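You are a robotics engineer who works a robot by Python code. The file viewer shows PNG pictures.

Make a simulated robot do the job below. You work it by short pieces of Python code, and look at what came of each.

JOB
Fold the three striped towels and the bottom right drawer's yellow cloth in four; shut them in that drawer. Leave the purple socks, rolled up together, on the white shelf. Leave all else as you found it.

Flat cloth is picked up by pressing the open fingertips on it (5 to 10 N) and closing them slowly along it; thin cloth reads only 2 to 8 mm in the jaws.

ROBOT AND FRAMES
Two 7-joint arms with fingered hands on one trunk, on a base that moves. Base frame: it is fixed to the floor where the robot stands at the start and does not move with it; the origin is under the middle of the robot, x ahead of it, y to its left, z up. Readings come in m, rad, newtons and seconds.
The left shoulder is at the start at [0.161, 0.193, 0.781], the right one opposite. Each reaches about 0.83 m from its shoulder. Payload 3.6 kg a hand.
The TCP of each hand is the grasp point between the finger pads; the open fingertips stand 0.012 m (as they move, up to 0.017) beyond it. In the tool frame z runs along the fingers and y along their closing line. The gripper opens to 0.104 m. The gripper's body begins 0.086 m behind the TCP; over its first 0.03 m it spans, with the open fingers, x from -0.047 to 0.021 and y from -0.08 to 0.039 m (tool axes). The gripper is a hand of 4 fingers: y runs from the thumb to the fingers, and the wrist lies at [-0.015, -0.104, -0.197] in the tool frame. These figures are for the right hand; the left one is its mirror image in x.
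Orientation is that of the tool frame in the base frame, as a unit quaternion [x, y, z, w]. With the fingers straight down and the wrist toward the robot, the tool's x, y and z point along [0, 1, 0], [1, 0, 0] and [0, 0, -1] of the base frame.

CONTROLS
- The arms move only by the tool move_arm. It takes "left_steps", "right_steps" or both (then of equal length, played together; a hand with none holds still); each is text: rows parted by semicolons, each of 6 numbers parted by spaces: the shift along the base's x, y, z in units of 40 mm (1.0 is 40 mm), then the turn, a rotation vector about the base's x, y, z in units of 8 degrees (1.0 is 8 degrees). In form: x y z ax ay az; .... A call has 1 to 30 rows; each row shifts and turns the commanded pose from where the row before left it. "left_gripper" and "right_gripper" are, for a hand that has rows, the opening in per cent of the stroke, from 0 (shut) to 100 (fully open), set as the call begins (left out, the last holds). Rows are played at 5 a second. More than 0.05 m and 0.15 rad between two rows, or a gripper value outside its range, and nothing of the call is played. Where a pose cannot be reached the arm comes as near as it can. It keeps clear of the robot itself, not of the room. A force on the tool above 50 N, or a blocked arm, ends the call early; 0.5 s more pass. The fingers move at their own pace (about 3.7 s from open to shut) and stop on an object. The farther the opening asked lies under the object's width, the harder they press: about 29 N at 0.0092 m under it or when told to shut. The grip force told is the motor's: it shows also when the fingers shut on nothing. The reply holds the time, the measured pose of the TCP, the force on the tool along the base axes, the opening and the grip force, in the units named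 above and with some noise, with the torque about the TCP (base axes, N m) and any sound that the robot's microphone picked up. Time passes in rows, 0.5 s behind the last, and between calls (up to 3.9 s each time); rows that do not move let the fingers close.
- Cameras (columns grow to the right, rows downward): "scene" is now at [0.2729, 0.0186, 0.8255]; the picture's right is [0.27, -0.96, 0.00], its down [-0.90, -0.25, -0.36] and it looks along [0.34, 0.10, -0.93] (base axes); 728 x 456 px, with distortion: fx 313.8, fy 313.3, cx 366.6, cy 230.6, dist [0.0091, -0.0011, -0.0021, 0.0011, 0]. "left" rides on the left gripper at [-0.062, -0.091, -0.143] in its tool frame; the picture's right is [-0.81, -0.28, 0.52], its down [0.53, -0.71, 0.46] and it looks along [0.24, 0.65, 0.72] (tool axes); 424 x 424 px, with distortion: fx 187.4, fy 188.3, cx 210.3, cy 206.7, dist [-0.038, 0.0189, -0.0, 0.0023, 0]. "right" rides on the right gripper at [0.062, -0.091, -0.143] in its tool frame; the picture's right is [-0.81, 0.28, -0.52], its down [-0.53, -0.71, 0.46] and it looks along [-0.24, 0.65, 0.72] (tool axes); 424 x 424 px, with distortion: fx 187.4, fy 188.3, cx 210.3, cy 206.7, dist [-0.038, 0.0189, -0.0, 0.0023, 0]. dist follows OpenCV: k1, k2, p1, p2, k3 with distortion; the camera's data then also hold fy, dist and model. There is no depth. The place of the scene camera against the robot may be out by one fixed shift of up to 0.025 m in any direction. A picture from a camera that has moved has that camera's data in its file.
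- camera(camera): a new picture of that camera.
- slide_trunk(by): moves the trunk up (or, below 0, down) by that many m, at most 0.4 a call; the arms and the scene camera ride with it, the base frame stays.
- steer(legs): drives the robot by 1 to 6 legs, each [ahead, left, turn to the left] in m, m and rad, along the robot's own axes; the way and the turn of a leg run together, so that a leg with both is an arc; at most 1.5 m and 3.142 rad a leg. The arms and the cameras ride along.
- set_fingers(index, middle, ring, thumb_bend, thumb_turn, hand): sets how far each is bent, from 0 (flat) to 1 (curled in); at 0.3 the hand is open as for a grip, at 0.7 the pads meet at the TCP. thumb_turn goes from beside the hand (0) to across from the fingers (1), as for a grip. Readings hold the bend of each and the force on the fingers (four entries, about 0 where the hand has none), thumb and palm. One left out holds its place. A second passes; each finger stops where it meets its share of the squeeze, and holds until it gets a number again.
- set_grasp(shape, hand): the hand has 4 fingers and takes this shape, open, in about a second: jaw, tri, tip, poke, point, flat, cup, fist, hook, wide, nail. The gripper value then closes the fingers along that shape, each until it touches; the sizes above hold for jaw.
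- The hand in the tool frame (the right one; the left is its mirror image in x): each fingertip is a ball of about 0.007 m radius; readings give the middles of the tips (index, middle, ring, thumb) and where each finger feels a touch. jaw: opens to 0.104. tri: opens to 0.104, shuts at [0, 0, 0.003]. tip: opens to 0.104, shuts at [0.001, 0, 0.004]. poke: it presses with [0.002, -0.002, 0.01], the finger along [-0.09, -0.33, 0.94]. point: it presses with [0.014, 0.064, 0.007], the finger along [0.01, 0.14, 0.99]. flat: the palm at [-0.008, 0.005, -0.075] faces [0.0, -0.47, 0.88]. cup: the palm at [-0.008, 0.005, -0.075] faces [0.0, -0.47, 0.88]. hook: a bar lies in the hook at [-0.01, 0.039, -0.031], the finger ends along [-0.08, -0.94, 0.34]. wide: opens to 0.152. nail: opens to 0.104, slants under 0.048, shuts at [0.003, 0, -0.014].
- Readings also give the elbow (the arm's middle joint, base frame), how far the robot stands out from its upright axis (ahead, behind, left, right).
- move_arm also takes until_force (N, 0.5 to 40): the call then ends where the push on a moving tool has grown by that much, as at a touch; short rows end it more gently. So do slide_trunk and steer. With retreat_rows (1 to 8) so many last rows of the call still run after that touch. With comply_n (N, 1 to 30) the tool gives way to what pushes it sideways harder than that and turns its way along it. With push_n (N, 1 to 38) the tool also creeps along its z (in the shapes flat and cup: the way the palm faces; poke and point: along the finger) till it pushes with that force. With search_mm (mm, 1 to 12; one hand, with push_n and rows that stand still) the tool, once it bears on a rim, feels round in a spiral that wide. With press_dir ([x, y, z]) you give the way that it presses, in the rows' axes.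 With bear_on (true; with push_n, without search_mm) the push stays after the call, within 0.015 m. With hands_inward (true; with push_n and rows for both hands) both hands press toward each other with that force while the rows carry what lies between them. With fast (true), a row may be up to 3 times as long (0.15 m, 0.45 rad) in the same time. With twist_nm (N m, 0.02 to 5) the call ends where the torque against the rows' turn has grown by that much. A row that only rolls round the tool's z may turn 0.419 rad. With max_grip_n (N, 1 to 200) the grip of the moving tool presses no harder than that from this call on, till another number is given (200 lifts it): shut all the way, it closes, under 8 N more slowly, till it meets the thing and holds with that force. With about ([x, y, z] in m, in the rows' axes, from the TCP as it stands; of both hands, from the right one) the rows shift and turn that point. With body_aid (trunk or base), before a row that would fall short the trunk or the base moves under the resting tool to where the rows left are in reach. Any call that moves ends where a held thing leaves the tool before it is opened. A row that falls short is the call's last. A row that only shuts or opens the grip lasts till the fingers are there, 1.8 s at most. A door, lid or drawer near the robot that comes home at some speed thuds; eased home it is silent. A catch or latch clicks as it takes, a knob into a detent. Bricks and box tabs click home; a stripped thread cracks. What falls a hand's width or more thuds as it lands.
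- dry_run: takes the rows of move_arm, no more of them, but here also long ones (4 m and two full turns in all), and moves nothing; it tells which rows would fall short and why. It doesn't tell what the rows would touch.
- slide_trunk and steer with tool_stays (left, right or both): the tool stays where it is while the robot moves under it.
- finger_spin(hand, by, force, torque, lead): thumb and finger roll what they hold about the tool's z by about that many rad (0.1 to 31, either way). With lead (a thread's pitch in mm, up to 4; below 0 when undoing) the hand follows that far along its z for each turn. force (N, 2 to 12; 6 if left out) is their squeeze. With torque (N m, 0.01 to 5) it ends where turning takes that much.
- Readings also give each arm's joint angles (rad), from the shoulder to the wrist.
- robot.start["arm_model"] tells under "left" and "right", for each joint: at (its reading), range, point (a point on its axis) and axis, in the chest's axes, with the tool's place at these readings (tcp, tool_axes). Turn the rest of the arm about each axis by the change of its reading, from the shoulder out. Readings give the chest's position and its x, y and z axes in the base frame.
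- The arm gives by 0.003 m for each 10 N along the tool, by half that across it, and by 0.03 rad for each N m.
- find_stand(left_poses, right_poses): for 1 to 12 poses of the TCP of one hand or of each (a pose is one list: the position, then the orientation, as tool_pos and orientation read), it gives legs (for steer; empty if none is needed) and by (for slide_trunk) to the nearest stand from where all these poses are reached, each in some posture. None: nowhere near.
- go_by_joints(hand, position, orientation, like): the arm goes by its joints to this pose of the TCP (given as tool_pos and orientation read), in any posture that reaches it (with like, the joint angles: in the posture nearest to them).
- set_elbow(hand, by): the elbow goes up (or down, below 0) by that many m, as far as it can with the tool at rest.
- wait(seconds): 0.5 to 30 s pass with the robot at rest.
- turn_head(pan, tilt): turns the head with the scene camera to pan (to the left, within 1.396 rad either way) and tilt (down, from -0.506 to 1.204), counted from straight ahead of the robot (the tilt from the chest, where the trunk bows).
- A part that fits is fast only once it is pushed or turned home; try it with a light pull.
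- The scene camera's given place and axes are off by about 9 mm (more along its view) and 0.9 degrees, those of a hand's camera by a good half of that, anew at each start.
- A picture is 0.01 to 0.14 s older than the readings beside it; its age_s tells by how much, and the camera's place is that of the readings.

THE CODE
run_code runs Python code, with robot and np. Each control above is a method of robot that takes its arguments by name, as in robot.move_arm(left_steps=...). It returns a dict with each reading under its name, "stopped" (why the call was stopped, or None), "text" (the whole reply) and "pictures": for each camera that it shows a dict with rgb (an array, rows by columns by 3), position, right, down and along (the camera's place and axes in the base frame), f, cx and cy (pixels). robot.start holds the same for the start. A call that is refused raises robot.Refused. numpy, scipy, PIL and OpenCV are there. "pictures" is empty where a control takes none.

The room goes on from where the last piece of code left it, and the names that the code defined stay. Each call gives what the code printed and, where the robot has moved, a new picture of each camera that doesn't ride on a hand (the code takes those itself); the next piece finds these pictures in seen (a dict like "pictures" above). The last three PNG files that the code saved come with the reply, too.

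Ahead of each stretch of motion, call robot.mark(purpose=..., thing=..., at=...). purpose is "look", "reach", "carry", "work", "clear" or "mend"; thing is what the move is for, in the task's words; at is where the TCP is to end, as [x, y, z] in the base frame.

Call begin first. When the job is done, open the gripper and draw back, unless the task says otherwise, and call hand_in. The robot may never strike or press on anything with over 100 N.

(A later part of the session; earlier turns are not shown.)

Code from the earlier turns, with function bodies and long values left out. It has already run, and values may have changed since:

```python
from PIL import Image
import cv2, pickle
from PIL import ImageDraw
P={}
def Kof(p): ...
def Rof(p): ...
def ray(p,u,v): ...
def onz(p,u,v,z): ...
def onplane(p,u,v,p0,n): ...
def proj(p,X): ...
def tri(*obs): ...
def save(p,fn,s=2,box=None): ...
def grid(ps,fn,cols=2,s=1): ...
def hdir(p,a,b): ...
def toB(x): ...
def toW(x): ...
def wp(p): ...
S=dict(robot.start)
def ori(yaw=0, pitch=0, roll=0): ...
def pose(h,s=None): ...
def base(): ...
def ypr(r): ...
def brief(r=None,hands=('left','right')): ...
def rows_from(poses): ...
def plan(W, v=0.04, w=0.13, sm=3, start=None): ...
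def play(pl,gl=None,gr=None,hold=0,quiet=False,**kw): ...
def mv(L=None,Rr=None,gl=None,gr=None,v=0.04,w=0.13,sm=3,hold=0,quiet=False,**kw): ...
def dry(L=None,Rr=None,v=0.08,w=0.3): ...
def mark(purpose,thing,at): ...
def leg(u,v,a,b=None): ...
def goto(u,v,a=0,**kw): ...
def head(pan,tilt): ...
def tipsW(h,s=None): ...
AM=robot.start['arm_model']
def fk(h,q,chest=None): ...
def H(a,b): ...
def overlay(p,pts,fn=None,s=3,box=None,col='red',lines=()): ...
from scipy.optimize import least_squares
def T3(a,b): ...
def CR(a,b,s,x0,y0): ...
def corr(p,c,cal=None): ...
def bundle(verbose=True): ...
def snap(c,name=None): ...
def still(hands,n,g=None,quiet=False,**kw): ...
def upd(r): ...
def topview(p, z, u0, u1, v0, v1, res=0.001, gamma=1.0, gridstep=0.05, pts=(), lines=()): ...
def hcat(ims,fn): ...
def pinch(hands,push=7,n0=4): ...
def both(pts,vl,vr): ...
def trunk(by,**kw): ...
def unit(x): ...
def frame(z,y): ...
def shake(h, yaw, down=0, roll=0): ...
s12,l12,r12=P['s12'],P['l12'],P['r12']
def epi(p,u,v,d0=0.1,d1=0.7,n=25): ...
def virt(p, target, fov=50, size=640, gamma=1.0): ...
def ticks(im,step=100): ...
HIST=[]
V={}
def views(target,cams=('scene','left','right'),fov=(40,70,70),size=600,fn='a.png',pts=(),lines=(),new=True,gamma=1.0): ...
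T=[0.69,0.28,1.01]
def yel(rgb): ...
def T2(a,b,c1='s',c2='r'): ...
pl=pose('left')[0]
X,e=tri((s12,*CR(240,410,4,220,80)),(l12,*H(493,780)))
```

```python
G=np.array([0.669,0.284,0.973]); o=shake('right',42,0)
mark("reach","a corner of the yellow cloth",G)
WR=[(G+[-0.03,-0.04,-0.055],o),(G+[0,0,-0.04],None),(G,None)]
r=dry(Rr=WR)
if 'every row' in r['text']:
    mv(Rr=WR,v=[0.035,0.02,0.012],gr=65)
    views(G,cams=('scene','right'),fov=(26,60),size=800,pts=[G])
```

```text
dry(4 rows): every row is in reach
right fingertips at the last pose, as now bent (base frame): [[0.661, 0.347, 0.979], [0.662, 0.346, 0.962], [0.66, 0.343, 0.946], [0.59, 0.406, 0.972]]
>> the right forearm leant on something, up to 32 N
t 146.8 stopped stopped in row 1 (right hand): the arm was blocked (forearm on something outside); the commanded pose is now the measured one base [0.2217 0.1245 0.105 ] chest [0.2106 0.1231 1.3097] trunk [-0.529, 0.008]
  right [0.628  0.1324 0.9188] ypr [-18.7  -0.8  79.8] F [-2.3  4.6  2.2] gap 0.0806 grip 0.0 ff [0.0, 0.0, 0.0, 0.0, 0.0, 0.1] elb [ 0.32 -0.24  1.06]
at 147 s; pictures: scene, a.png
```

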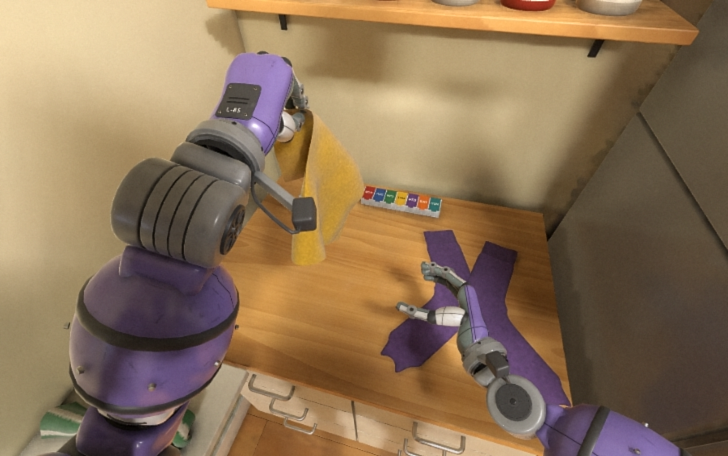

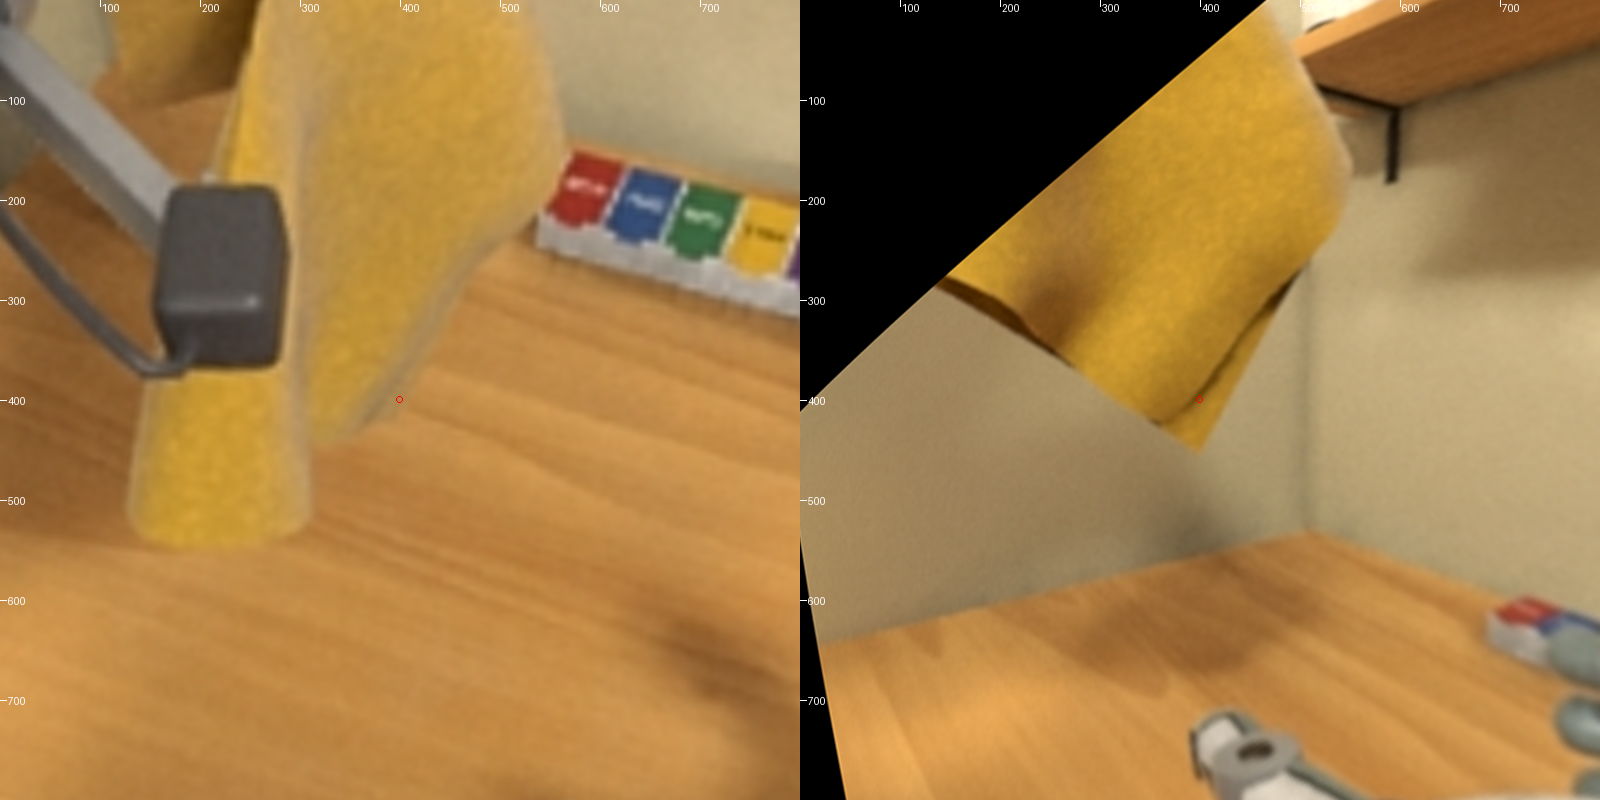

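```python
mark("mend","clear the right elbow from the fridge handle",[0.6,0.16,0.92])
upd(robot.set_elbow(hand='right',by=-0.045)); brief(hands=['right'])
goto(0.19,0.165,0.0)
def ik(h,p,o,q0=None,elb=None,chest=None,we=0.05):
    rg=np.array(AM[h]['range']); q0=np.clip(np.array(q0 if q0 is not None else S[h+'_joint angles']),rg[:,0]+1e-3,rg[:,1]-1e-3)
    def res(q):
        a,b,pts=fk(h,q,chest); r=[a-p,0.2*(b*o.inv()).as_rotvec()]
        r.append(we*(pts[3]-elb) if elb is not None else 0.002*(q-q0))
        return np.concatenate(r)
    s=least_squares(res,q0,bounds=(rg[:,0],rg[:,1]),xtol=1e-5,ftol=1e-6)
    a,b,pts=fk(h,s.x,chest); return s.x,np.linalg.norm(a-p)+0.2*(b*o.inv()).magnitude(),pts
def track(h,W,chest=None):
    # follow waypoints with least joint change; print joints and elbow at each waypoint
    q=np.array(S[h+'_joint angles']); cur=pose(h); rg=np.array(AM[h]['range'])
    for p,o in W:
        pl=plan({h:[(p,o)]},0.06,0.25,1,start={h:cur})[h]
        for pp,oo in pl[1:]: q,e,pts=ik(h,pp,oo,q,chest=chest)
        cur=pl[-1]; print(h,'q',np.round(q,2),'err %.3f'%e,'margin %.2f'%np.min(np.minimum(q-rg[:,0],rg[:,1]-q)),'elbow',np.round(pts[3],2),'wrist',np.round(pts[5],2))
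print(S['right_joint angles'],S['left_joint angles'])
```

```text
>> the right forearm leant on something, up to 4 N
t 149.0 stopped None base [0.2216 0.1245 0.103 ] chest [0.211  0.1229 1.3096] trunk [-0.529, 0.008]
  right [0.6277 0.1317 0.9178] ypr [-19.6  -1.8  79.8] F [-2.2  4.2  2.2] gap 0.0806 grip 0.1 ff [0.1, 0.0, 0.0, 0.0, 0.0, 0.0] elb [ 0.24 -0.19  1.02]
t 150.5 stopped None base [0.1845 0.1681 0.009 ] chest [0.1789 0.1646 1.3097] trunk [-0.529, 0.007]
  left [0.6557 0.3168 1.2023] ypr [-0.  55.4  0.3] F [ 1.2 -0.9  0.5] gap 0.0 grip 29.0 ff [0.0, 0.1, 0.0, 0.2, 0.0, 0.0] elb [0.27 0.42 1.01]
  right [0.5947 0.1308 0.918 ] ypr [-24.8  -1.1  79.8] F [-1.9  4.8  2. ] gap 0.0806 grip 0.0 ff [0.0, 0.1, 0.0, 0.0, 0.1, 0.0] elb [ 0.18 -0.15  1.02]
[0.0, 0.447, -0.529, 1.749, 1.293, 0.075, 0.483] [0.293, 0.222, -0.222, 2.484, -0.227, -1.019, 0.358]
at 151 s; pictures: scene
```

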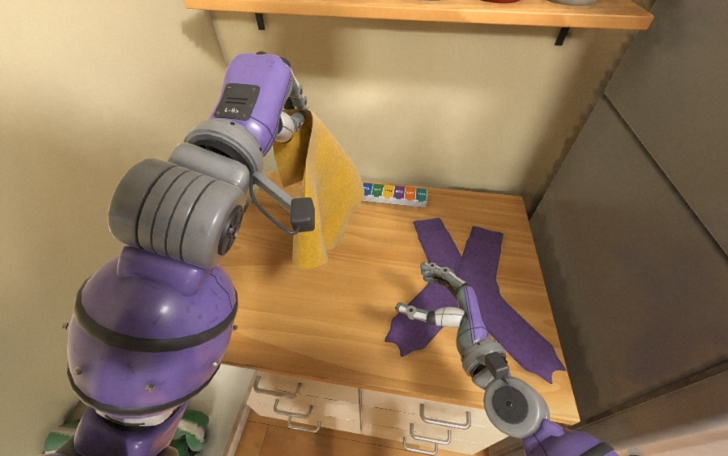

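```python
C=np.array([0.657,0.283,0.95])
views(C+[0,0,0.03],cams=('scene','right'),fov=(26,50),size=700,pts=[C])
G=C+[-0.005,-0.005,0.023]
for yaw in (42,55):
    o=shake('right',yaw,0); track('right',[(G+[-0.03,-0.04,-0.055],o),(G,None)])
```

```text
right q [ 0.05 -0.08 -0.63  1.38  1.11  0.61  0.41] err 0.000 margin 0.32 elbow [0.19 0.01 1.  ] wrist [0.41 0.18 0.9 ]
right q [ 0.07 -0.25 -0.55  1.44  1.17  0.49  0.16] err 0.000 margin 0.15 elbow [0.2  0.06 1.01] wrist [0.44 0.22 0.96]
right q [ 0.12  0.1  -0.71  1.44  1.14  0.44  0.53] err 0.000 margin 0.50 elbow [ 0.21 -0.04  0.99] wrist [0.42 0.14 0.9 ]
right q [ 0.09 -0.14 -0.51  1.51  1.21  0.21  0.21] err 0.000 margin 0.26 elbow [0.21 0.03 1.  ] wrist [0.45 0.18 0.96]
at 154 s; pictures: a.png
```

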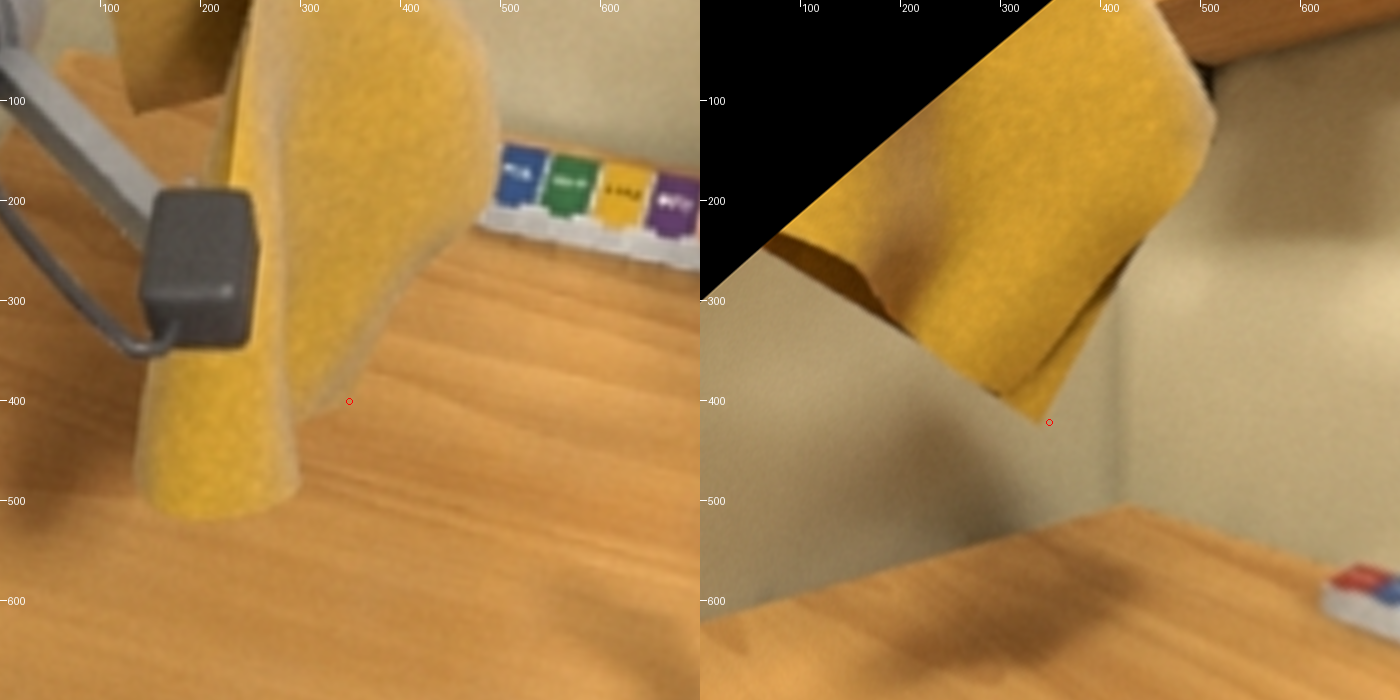

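```python
mark("carry","the yellow cloth",[0.66,0.21,1.16])
WL=[([0.665,0.225,1.16],ori(12,30))]
WR=[([0.53,0.07,0.93],shake('right',48,0))]
track('left',WL);track('right',WR)
r=dry(WL,WR)
if 'every row' in r['text']:
    mv(WL,WR,v=0.02,w=0.08,hold=3)
    views([0.63,0.19,1.02],fov=(44,100,80))
```

```text
left q [ 0.55 -0.21 -0.48  2.21 -0.65 -1.6   0.32] err 0.000 margin 0.20 elbow [0.34 0.28 1.04] wrist [0.48 0.2  1.28]
right q [-0.26  0.49 -0.55  1.84  1.15  0.57  0.67] err 0.000 margin 0.67 elbow [ 0.11 -0.16  1.04] wrist [ 0.32 -0.01  0.91]
dry(2 rows): every row is in reach
left fingertips at the last pose, as now bent (base frame): [[0.633, 0.309, 1.157], [0.627, 0.326, 1.157], [0.62, 0.34, 1.16], [0.619, 0.31, 1.152]]
right fingertips at the last pose, as now bent (base frame): [[0.555, 0.12, 0.936], [0.556, 0.119, 0.919], [0.555, 0.115, 0.903], [0.479, 0.17, 0.93]]
t 156.1 stopped None base [0.1843 0.1682 0.009 ] chest [0.1789 0.1642 1.3098] trunk [-0.529, 0.007]
  left [0.6648 0.2241 1.1603] ypr [11.7 30.1 -0. ] F [ 0.8 -0.2  0.2] gap 0.0 grip 28.8 ff [0.0, 0.0, 0.0, 0.1, 0.0, 0.1] elb [0.39 0.37 1.06]
  right [0.5296 0.0699 0.9297] ypr [20.2 61.9 89.9] F [-1.5  4.8  2. ] gap 0.0806 grip 0.0 ff [0.1, 0.1, 0.0, 0.0, 0.0, 0.0] elb [ 0.11 -0.17  1.04]
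at 157 s; pictures: scene, a.png
```

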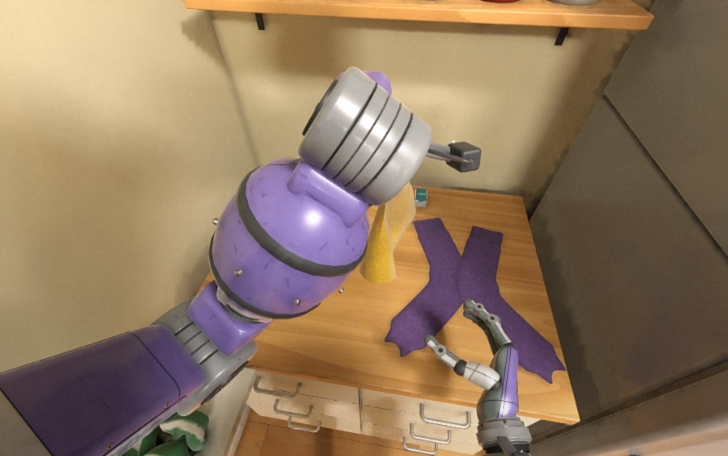

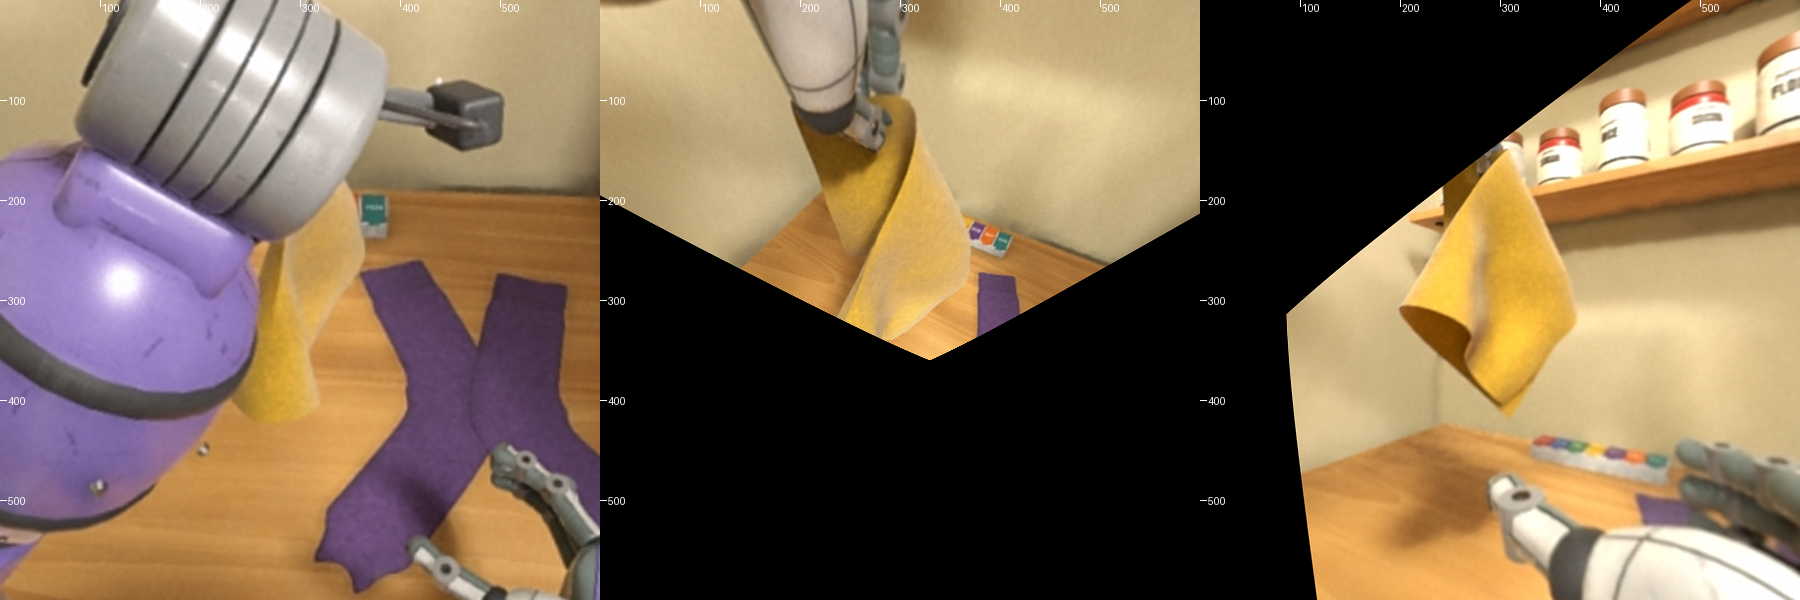

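```python
views([0.62,0.19,0.98],cams=('scene','right'),fov=(22,36),size=800,new=False)
```

```text
at 157 s; pictures: a.png
```

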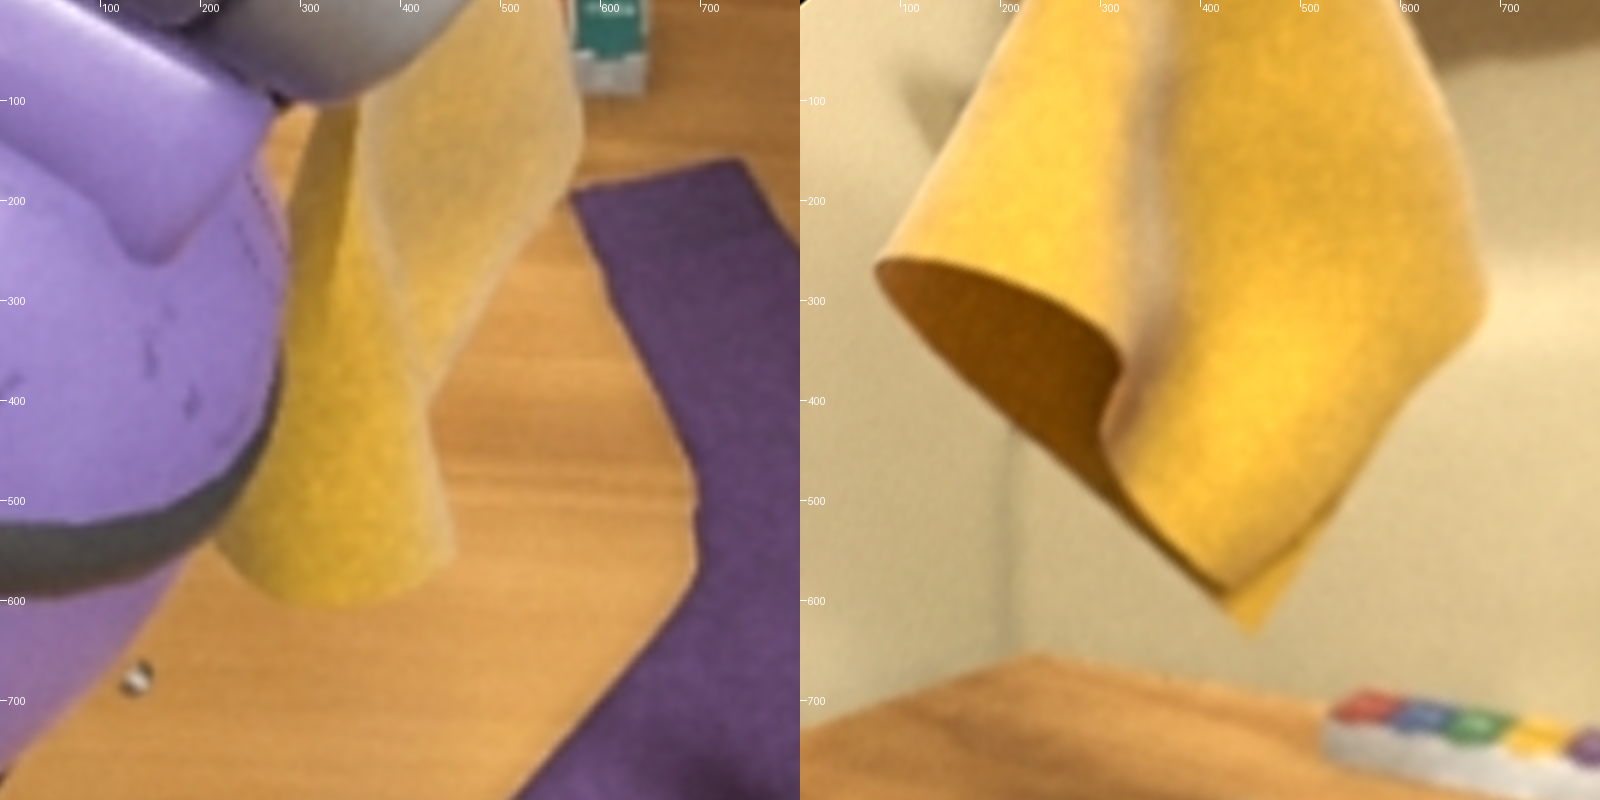

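```python
def oncurve(p1,uv,p2,curve,d0=0.1,d1=0.8):
    E=epi(p1,*uv,d0,d1,700); q=proj(p2,E); c=np.array(curve,float)
    cc=np.concatenate([np.linspace(a,b,40) for a,b in zip(c[:-1],c[1:])])
    dd=np.linalg.norm(q[:,None]-cc[None],axis=2).min(1); 
    idx=[i for i in range(1,699) if dd[i]<=dd[i-1] and dd[i]<dd[i+1] and dd[i]<25]
    out=[]
    for i in sorted(idx,key=lambda i:dd[i]):
        if all(np.linalg.norm(E[i]-x)>0.012 for x,_ in out): out.append((E[i],round(dd[i],1)))
    return out
arc=[(215,545),(260,588),(330,607),(400,590),(455,545),(445,490)]
pl=pose('left')[0]
for uv in [(100,305),(75,270),(130,260),(200,275),(270,305),(320,360)]:
    print(uv,[(X,e,round(np.linalg.norm(X-pl),3)) for X,e in oncurve(V['r'],uv,V['s'],arc)])
for uv in [(455,635),(425,590)]:
    E=epi(V['r'],*uv,0.3,0.46,5); print(uv,E,np.linalg.norm(E-pl,axis=1),proj(V['s'],E))
```

```text
(100, 305) [(array([0.5453, 0.2142, 1.0019]), np.float64(1.0), np.float64(0.199)), (array([0.5536, 0.2229, 1.0021]), np.float64(6.6), np.float64(0.193))]
(75, 270) [(array([0.5423, 0.2181, 1.0089]), np.float64(2.5), np.float64(0.195)), (array([0.551 , 0.2277, 1.0096]), np.float64(2.7), np.float64(0.189))]
(130, 260) [(array([0.5381, 0.1984, 1.0101]), np.float64(0.8), np.float64(0.198))]
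(200, 275) [(array([0.5443, 0.1863, 1.0072]), np.float64(0.9), np.float64(0.199))]
(270, 305) [(array([0.5554, 0.1782, 1.0016]), np.float64(1.7), np.float64(0.198))]
(320, 360) [(array([0.5669, 0.1748, 0.9908]), np.float64(0.7), np.float64(0.202))]
(455, 635) [[0.6192 0.1737 0.9241]
 [0.6527 0.1932 0.9145]
 [0.6863 0.2128 0.905 ]
 [0.7198 0.2323 0.8954]
 [0.7534 0.2519 0.8858]] [0.2458 0.248  0.2565 0.2707 0.2898] [[457.5574 527.2339]
 [395.1759 448.2004]
 [338.4736 376.3622]
 [286.7089 310.7795]
 [239.2637 250.6694]]
(425, 590) [[0.6175 0.1811 0.9344]
 [0.6508 0.2016 0.9262]
 [0.6841 0.2221 0.918 ]
 [0.7175 0.2427 0.9098]
 [0.7508 0.2632 0.9016]] [0.2348 0.2356 0.243  0.2566 0.2754] [[431.3201 509.8001]
 [365.7645 428.0198]
 [306.0352 353.5078]
 [251.3886 285.3364]
 [201.2024 222.7292]]
at 157 s; pictures: none, as the robot has not moved
```

```python
pl,ol=pose('left'); Gl=ol.inv().apply(np.array([0.566,0.207,1.032])-pl)
for Lp,Ly,ry,dn in [([0.76,0.13,1.17],25,30,10),([0.76,0.15,1.17],35,38,10),([0.77,0.12,1.17],15,22,10)]:
    Lo=ori(Ly,30); G=np.array(Lp)+Lo.apply(Gl); o=shake('right',ry,dn)
    WL=[(Lp,Lo),(None,None)]; WR=[(G-o.apply([0,0,0.09]),o),(G,None)]
    print(Lp,Ly,G); dry(WL,WR,v=0.04); track('left',WL[:1]); track('right',WR)
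```

```text
[0.76, 0.13, 1.17] 25 [0.6675 0.0906 1.0419]
dry(6 rows): every row is in reach
left fingertips at the last pose, as now bent (base frame): [[0.741, 0.23, 1.167], [0.731, 0.245, 1.167], [0.721, 0.257, 1.17], [0.727, 0.228, 1.162]]
right fingertips at the last pose, as now bent (base frame): [[0.681, 0.148, 1.047], [0.679, 0.145, 1.03], [0.674, 0.14, 1.015], [0.623, 0.219, 1.041]]
left q [ 1.03 -0.25 -0.74  1.47 -0.65 -1.72  0.92] err 0.000 margin 0.15 elbow [0.44 0.26 1.13] wrist [0.58 0.06 1.29]
right q [-0.1   0.44 -0.56  2.32  2.2   0.96 -0.58] err 0.000 margin 0.19 elbow [ 0.15 -0.15  1.02] wrist [0.37 0.04 1.08]
right q [ 0.15  0.27 -0.61  2.04  2.23  0.93 -0.61] err 0.000 margin 0.47 elbow [ 0.22 -0.09  1.  ] wrist [0.44 0.08 1.06]
[0.76, 0.15, 1.17] 35 [0.6758 0.0951 1.0419]
dry(7 rows): every row is in reach
left fingertips at the last pose, as now bent (base frame): [[0.739, 0.251, 1.167], [0.727, 0.264, 1.167], [0.714, 0.274, 1.17], [0.725, 0.246, 1.162]]
right fingertips at the last pose, as now bent (base frame): [[0.692, 0.158, 1.047], [0.691, 0.156, 1.03], [0.687, 0.15, 1.015], [0.625, 0.221, 1.041]]
left q [ 1.07 -0.28 -0.73  1.37 -0.73 -1.81  1.  ] err 0.000 margin 0.12 elbow [0.44 0.25 1.14] wrist [0.6  0.05 1.29]
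right q [-0.    0.65 -0.58  2.31  2.36  0.89 -0.48] err 0.000 margin 0.21 elbow [ 0.18 -0.2   1.05] wrist [0.39 0.   1.08]
right q [ 0.24  0.43 -0.68  2.04  2.38  0.87 -0.55] err 0.000 margin 0.48 elbow [ 0.25 -0.14  1.02] wrist [0.46 0.06 1.06]
[0.77, 0.12, 1.17] 15 [0.6721 0.0973 1.0419]
dry(6 rows): every row is in reach
left fingertips at the last pose, as now bent (base frame): [[0.752, 0.22, 1.167], [0.745, 0.237, 1.167], [0.737, 0.251, 1.17], [0.737, 0.221, 1.162]]
right fingertips at the last pose, as now bent (base frame): [[0.679, 0.151, 1.047], [0.677, 0.149, 1.03], [0.672, 0.145, 1.015], [0.632, 0.23, 1.041]]
left q [ 1.01 -0.2  -0.72  1.54 -0.52 -1.6   0.83] err 0.000 margin 0.20 elbow [0.44 0.28 1.13] wrist [0.58 0.09 1.29]
right q [-0.13  0.18 -0.56  2.27  2.01  0.98 -0.65] err 0.000 margin 0.25 elbow [ 0.14 -0.07  1.  ] wrist [0.37 0.09 1.08]
right q [ 0.11  0.05 -0.55  1.97  2.04  0.95 -0.64] err 0.000 margin 0.46 elbow [ 0.21 -0.03  0.99] wrist [0.45 0.12 1.06]
at 158 s; pictures: scene
```

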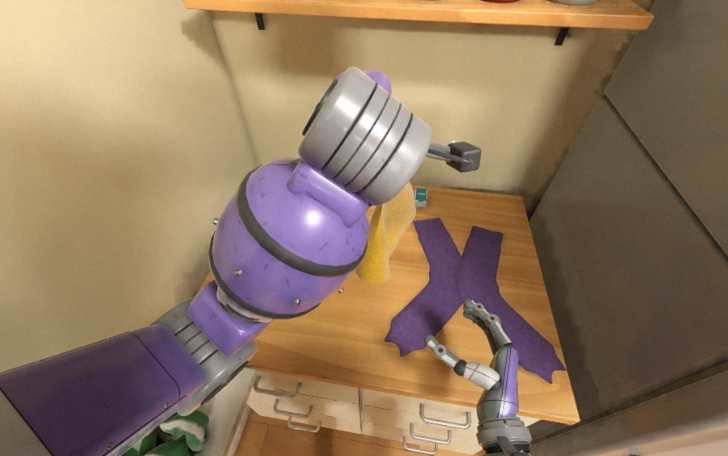

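```python
Lp=np.array([0.77,0.15,1.17]);Lo=ori(18,30); G=Lp+Lo.apply(Gl); o=shake('right',22,12)
mark("reach","the fold's free end of the yellow cloth",G)
WL=[(Lp,Lo)]; WR=[(G-o.apply([0.012,0,0.085]),o)]
r=dry(WL,WR)
if 'every row' in r['text']:
    mv(WL,WR,v=0.02,w=0.08,hold=3,gr=75)
    print(G); views(G,fov=(44,90,70),pts=[G,Lp+Lo.apply(ol.inv().apply(np.array([0.538,0.2,1.01])-pl))])
```

```text
dry(2 rows): every row is in reach
left fingertips at the last pose, as now bent (base frame): [[0.748, 0.25, 1.167], [0.74, 0.266, 1.167], [0.731, 0.28, 1.17], [0.733, 0.25, 1.162]]
right fingertips at the last pose, as now bent (base frame): [[0.603, 0.133, 1.053], [0.601, 0.131, 1.036], [0.595, 0.126, 1.022], [0.556, 0.212, 1.047]]
t 160.7 stopped None base [0.1843 0.1682 0.009 ] chest [0.1794 0.1642 1.3094] trunk [-0.529, 0.007]
  left [0.7697 0.1508 1.1698] ypr [18.4 30.   0.3] F [ 0.8 -0.2  0.2] gap 0.0 grip 28.9 ff [0.0, 0.1, 0.1, 0.0, 0.0, 0.0] elb [0.46 0.32 1.14]
  right [0.594  0.0898 1.0479] ypr [-67.2   1.   78.1] F [-1.1  2.9  2.3] gap 0.0806 grip 0.0 ff [0.0, 0.1, 0.0, 0.1, 0.1, 0.1] elb [ 0.19 -0.1   1.  ]
[0.6734 0.1222 1.0419]
at 161 s; pictures: scene, a.png
```

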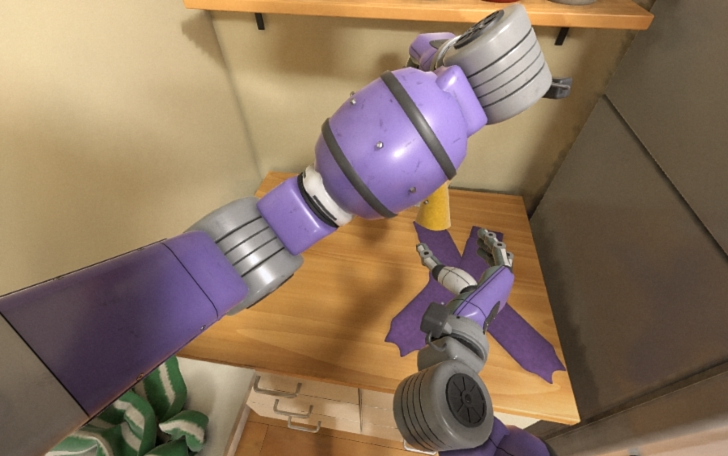

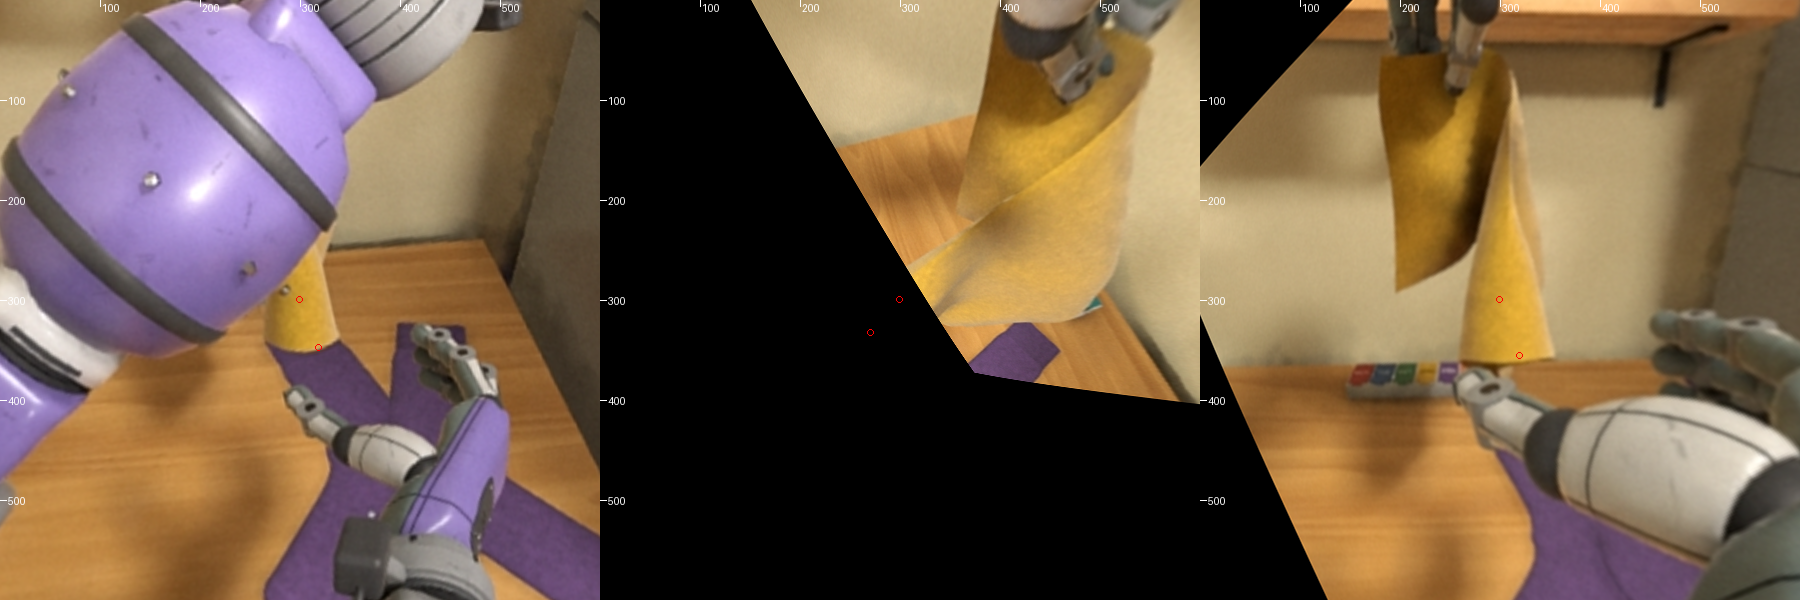

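```python
G2=G+[0.006,0.002,-0.002]; o=shake('right',10,16)
WR=[(G2-o.apply([0,0,0.04]),o),(G2,None)]
r=dry(Rr=WR,v=0.03)
if 'every row' in r['text']:
    mv(Rr=WR,v=0.015,w=0.08)
    still(['right'],9,g=0)
    views(G,fov=(44,90,70),pts=[G2])
```

```text
dry(4 rows): right hand would fall short: row 4 (row 4: the arm would meet the other arm; short by 0.024 m and 0.0 rad; the last pose is in reach with the trunk moved by -0.15 m; with body_aid the robot looks for a place from which the rows are in reach)
right fingertips at the last pose, as now bent (base frame): [[0.675, 0.174, 1.044], [0.671, 0.172, 1.028], [0.664, 0.169, 1.014], [0.645, 0.261, 1.039]]
at 162 s; pictures: scene
```

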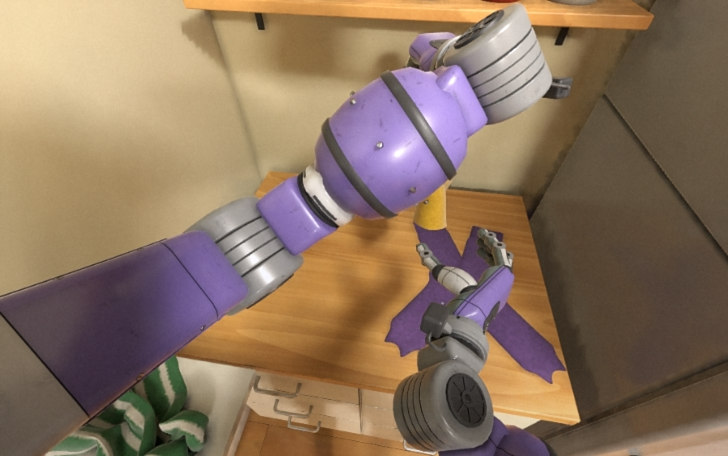

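```python
for yw,dn in [(12,4),(14,0),(18,0)]:
    o=shake('right',yw,dn); WR=[(G2-o.apply([0,0,0.04]),o),(G2,None)]
    r=dry(Rr=WR,v=0.03)
    if 'every row' in r['text']: break
if 'every row' in r['text']:
    mv(Rr=WR,v=0.015,w=0.08)
    still(['right'],9,g=0)
    views(G,fov=(44,90,70),pts=[G2])
```

```text
dry(4 rows): every row is in reach
right fingertips at the last pose, as now bent (base frame): [[0.676, 0.175, 1.045], [0.675, 0.174, 1.028], [0.67, 0.171, 1.013], [0.643, 0.261, 1.04]]
t 164.6 stopped None base [0.1843 0.1682 0.009 ] chest [0.1787 0.1642 1.3099] trunk [-0.529, 0.007]
  right [0.6799 0.1237 1.0398] ypr [-78.4  -0.1  86.1] F [-0.6  2.6  2.2] gap 0.0806 grip 0.0 ff [0.0, 0.0, 0.0, 0.0, 0.0, 0.1] elb [ 0.27 -0.02  1.  ]
t 169.7 stopped None base [0.1843 0.1682 0.009 ] chest [0.1787 0.1642 1.3099] trunk [-0.529, 0.007]
  right [0.6796 0.1237 1.0398] ypr [-78.4  -0.1  86.1] F [-0.7  2.6  2.1] gap 0.0 grip 29.4 ff [0.0, 0.0, 0.0, 0.0, 0.0, 0.0] elb [ 0.27 -0.02  1.  ]
at 170 s; pictures: scene, a.png
```

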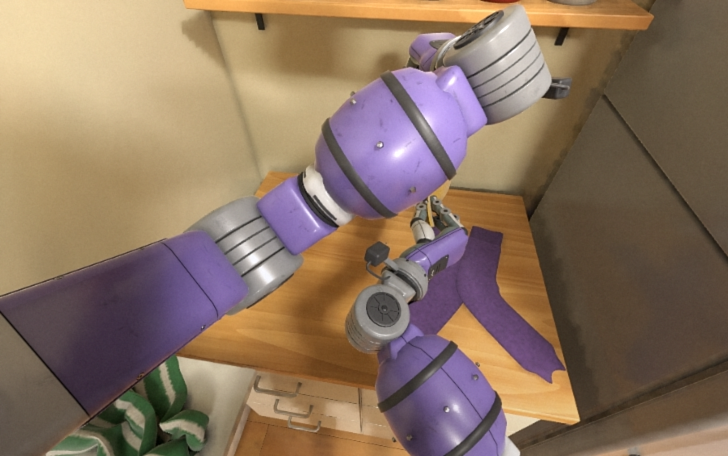

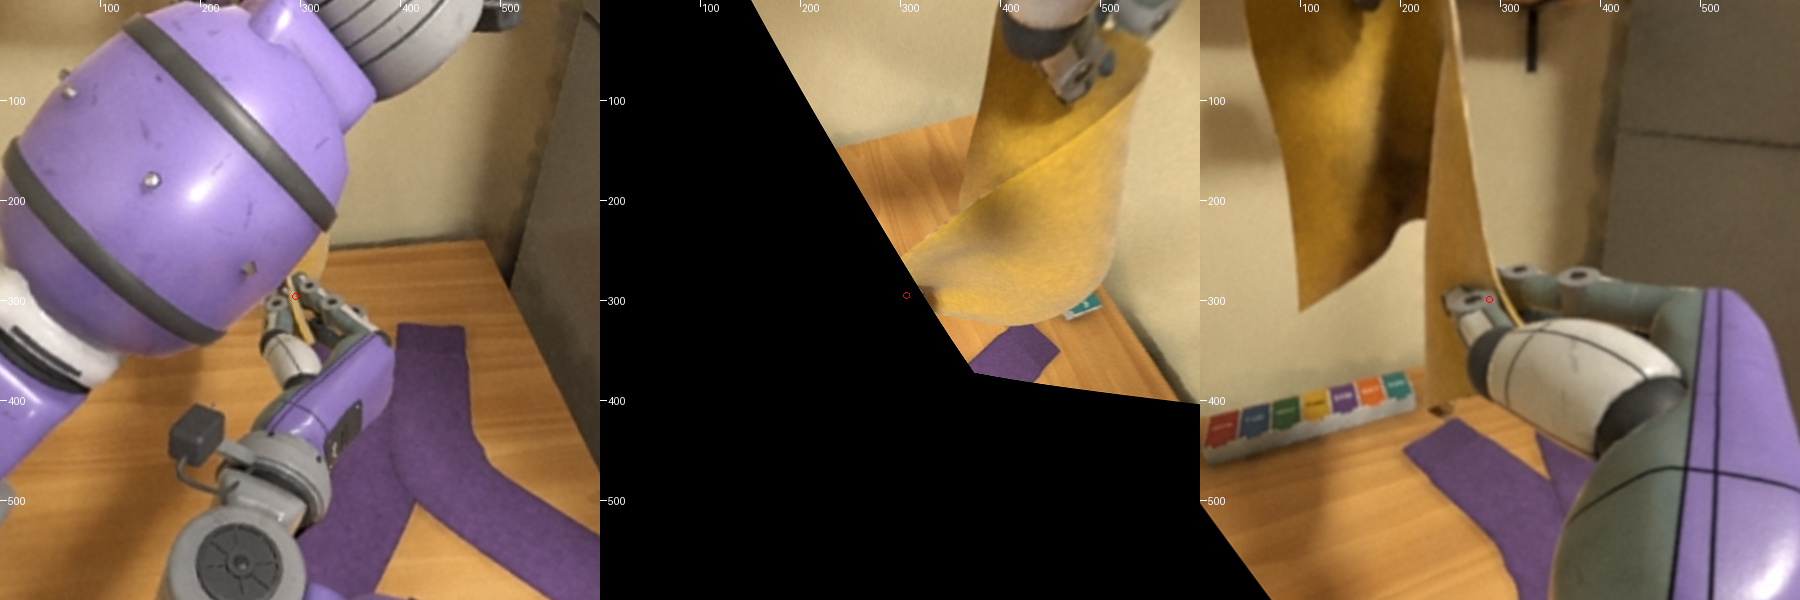

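```python
mark("work","fold the yellow cloth in half",[0.79,0.45,0.98])
WL=[([0.78,0.30,1.12],ori(5,30)),([0.79,0.45,0.99],ori(0,25))]
WR=[([0.73,0.19,1.01],ori(-15,15,50)),([0.79,0.275,0.99],ori(0,25,15))]
pl_=plan({'left':WL,'right':WR},0.02,0.09)
print([round(np.linalg.norm(a[0]-b[0]),3) for a,b in zip(pl_['left'],pl_['right'])])
track('right',WR);track('left',WL)
r=dry(WL,WR,v=0.04,w=0.15)
if 'every row' in r['text']:
    play(pl_,hold=2)
    views([0.79,0.36,0.92],fov=(44,90,90))
```

```text
[np.float64(0.16), np.float64(0.16), np.float64(0.159), np.float64(0.157), np.float64(0.156), np.float64(0.155), np.float64(0.155), np.float64(0.155), np.float64(0.155), np.float64(0.156), np.float64(0.158), np.float64(0.159), np.float64(0.161), np.float64(0.161), np.float64(0.159), np.float64(0.156), np.float64(0.155), np.float64(0.154), np.float64(0.155), np.float64(0.157), np.float64(0.16), np.float64(0.164), np.float64(0.169), np.float64(0.173), np.float64(0.175)]
right q [ 0.68  0.38 -0.95  1.77  2.86  0.91 -1.17] err 0.017 margin 0.00 elbow [ 0.36 -0.12  1.06] wrist [0.54 0.11 1.09]
right q [ 0.68 -0.29 -0.48  1.25  2.65  0.86 -2.29] err 0.000 margin 0.11 elbow [0.37 0.07 1.07] wrist [0.61 0.23 1.12]
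left q [ 0.88  0.46 -0.66  1.87  0.   -1.31  0.81] err 0.000 margin 0.64 elbow [0.41 0.48 1.11] wrist [0.59 0.3  1.24]
left q [ 0.69  0.77 -0.6   1.57  0.31 -0.71  0.68] err 0.000 margin 0.94 elbow [0.34 0.56 1.12] wrist [0.61 0.47 1.12]
dry(12 rows): right hand would fall short: row 7 (row 7: joint 5 at its end (1 is at the shoulder); short by 0.009 m and 0.105 rad; another posture of the arm reaches the last pose; with body_aid the robot looks for a place from which the rows are in reach)
left fingertips at the last pose, as now bent (base frame): [[0.725, 0.548, 0.987], [0.722, 0.566, 0.987], [0.719, 0.582, 0.99], [0.711, 0.553, 0.983]]
right fingertips at the last pose, as now bent (base frame): [[0.748, 0.388, 0.99], [0.753, 0.372, 0.985], [0.749, 0.355, 0.983], [0.736, 0.382, 0.984]]
at 170 s; pictures: scene
```

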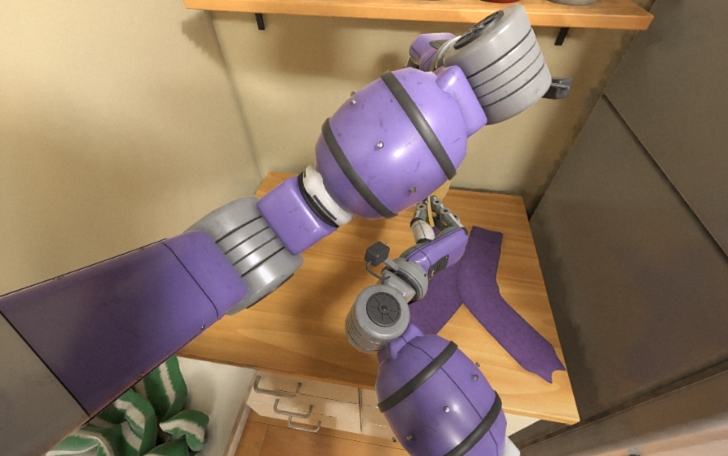

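```python
WR=[([0.73,0.19,1.01],ori(-35,15,50)),([0.79,0.275,0.99],ori(-8,25,15))]
track('right',WR)
r=dry(WL,WR,v=0.04,w=0.15)
if 'every row' in r['text']:
    mv(WL,WR,v=0.02,w=0.09,hold=2)
    views([0.79,0.36,0.92],fov=(44,90,90)); print(S['right_joint angles'])
```

```text
right q [ 0.58  0.14 -0.83  1.74  2.62  1.22 -1.16] err 0.000 margin 0.25 elbow [ 0.35 -0.05  1.03] wrist [0.53 0.17 1.1 ]
right q [ 0.95 -0.07 -1.03  1.19  2.81  1.13 -1.69] err 0.000 margin 0.05 elbow [0.43 0.02 1.1 ] wrist [0.61 0.25 1.12]
dry(11 rows): every row is in reach
left fingertips at the last pose, as now bent (base frame): [[0.725, 0.548, 0.987], [0.723, 0.566, 0.987], [0.719, 0.582, 0.991], [0.711, 0.552, 0.983]]
right fingertips at the last pose, as now bent (base frame): [[0.749, 0.388, 0.99], [0.752, 0.371, 0.984], [0.745, 0.354, 0.982], [0.736, 0.383, 0.983]]
t 174.8 stopped None base [0.1843 0.1682 0.009 ] chest [0.1792 0.1643 1.3095] trunk [-0.529, 0.007]
  left [0.79   0.4506 0.9904] ypr [ 0.1 25.2 -0.4] F [ 0.5 -0.4  0.1] gap 0.0 grip 28.7 ff [0.0, 0.1, 0.0, 0.0, 0.0, 0.0] elb [0.34 0.56 1.11]
  right [0.7906 0.2756 0.9899] ypr [-8.1 24.7 14.9] F [-0.4  0.6  2.1] gap 0.0 grip 29.3 ff [0.0, 0.0, 0.0, 0.1, 0.0, 0.0] elb [0.44 0.02 1.11]
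[0.997, -0.058, -1.091, 1.189, 2.864, 1.141, -1.649]
at 175 s; pictures: scene, a.png
```

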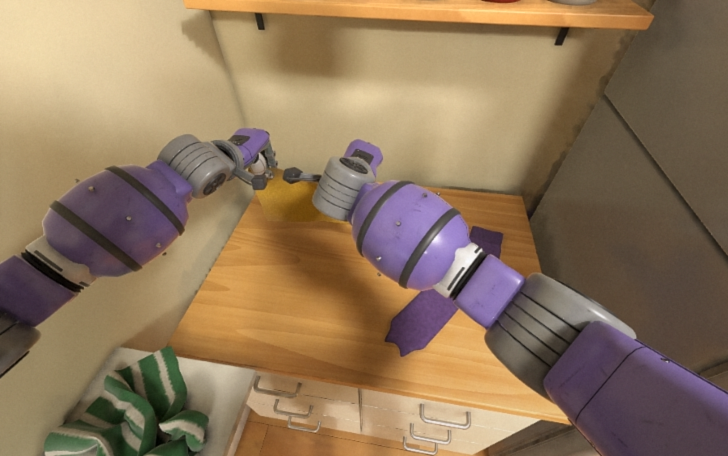

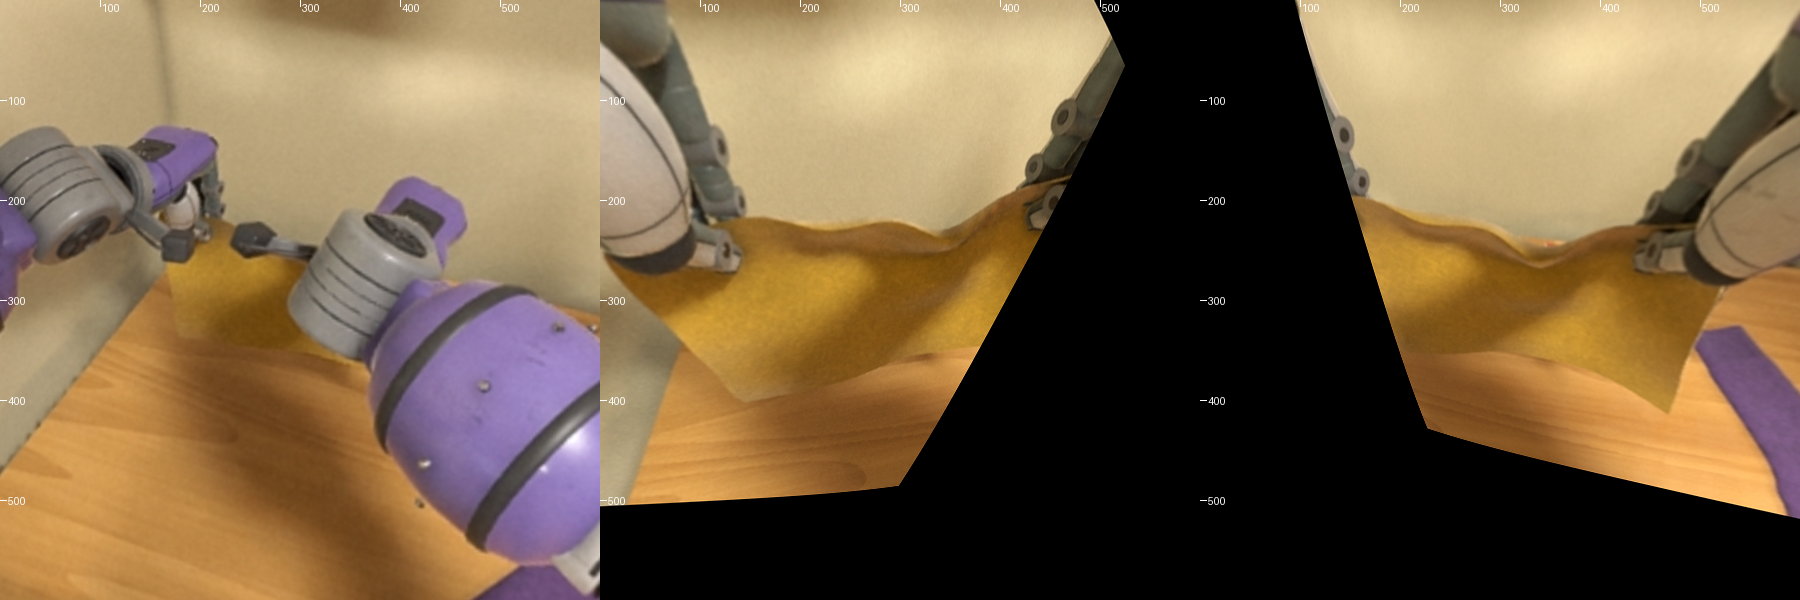

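```python
mark("work","fold the yellow cloth in half",[0.60,0.455,0.782])
pts=[(0.80,0.915),(0.765,0.89),(0.70,0.84),(0.64,0.795),(0.60,0.782)]
WL=[([u,0.458,z],ori(0,22)) for u,z in pts]; WR=[([u,0.27,z],ori(-8,22,12)) for u,z in pts]
track('right',WR[::2]);track('left',WL[::2])
r=dry(WL,WR,v=0.04,w=0.15)
if 'every row' in r['text']:
    mv(WL,WR,v=0.015,w=0.09)
    for c in ('scene','left','right'): HIST.append(snap(c,c[0]))
    hcat([topview(P[n],0.765,0.48,0.9,0.15,0.6,0.0008,0.9) for n in 'lrs'],'a.png')
```

```text
right q [ 0.98 -0.13 -1.13  0.88  2.83  0.95 -1.58] err 0.000 margin 0.04 elbow [0.43 0.04 1.11] wrist [0.62 0.25 1.05]
right q [ 0.74 -0.03 -1.24  1.12  2.62  1.07 -1.42] err 0.000 margin 0.24 elbow [0.38 0.01 1.05] wrist [0.52 0.25 0.98]
right q [ 0.54  0.01 -1.35  1.21  2.43  1.16 -1.25] err 0.000 margin 0.41 elbow [ 0.32 -0.    1.02] wrist [0.42 0.25 0.92]
left q [ 0.7   0.67 -0.64  1.32  0.32 -0.55  0.61] err 0.000 margin 1.07 elbow [0.35 0.54 1.1 ] wrist [0.63 0.47 1.06]
left q [ 0.29  0.67 -0.45  1.51  0.04 -0.46  0.75] err 0.000 margin 1.00 elbow [0.26 0.54 1.06] wrist [0.53 0.47 0.98]
left q [-0.07  0.56 -0.23  1.6  -0.18 -0.3   0.77] err 0.000 margin 0.91 elbow [0.17 0.52 1.04] wrist [0.43 0.47 0.93]
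dry(8 rows): every row is in reach
left fingertips at the last pose, as now bent (base frame): [[0.535, 0.53, 0.779], [0.533, 0.548, 0.779], [0.529, 0.563, 0.782], [0.521, 0.534, 0.775]]
right fingertips at the last pose, as now bent (base frame): [[0.562, 0.356, 0.781], [0.564, 0.34, 0.777], [0.558, 0.323, 0.776], [0.548, 0.351, 0.776]]
t 181.2 stopped None base [0.1843 0.1683 0.009 ] chest [0.1789 0.1641 1.3096] trunk [-0.529, 0.007]
  left [0.6001 0.4568 0.7819] ypr [-0.3 21.9 -0.1] F [ 0.6 -0.9  0.7] gap 0.0 grip 29.0 ff [0.0, 0.1, 0.0, 0.1, 0.0, 0.0] elb [0.17 0.52 1.04]
  right [0.6    0.2701 0.784 ] ypr [-8.1 22.2 12.5] F [1.  0.7 5.7] gap 0.0 grip 28.9 ff [0.0, 0.0, 0.0, 0.1, 0.0, 0.1] elb [ 0.33 -0.01  1.02]
at 181 s; pictures: scene, a.png
```

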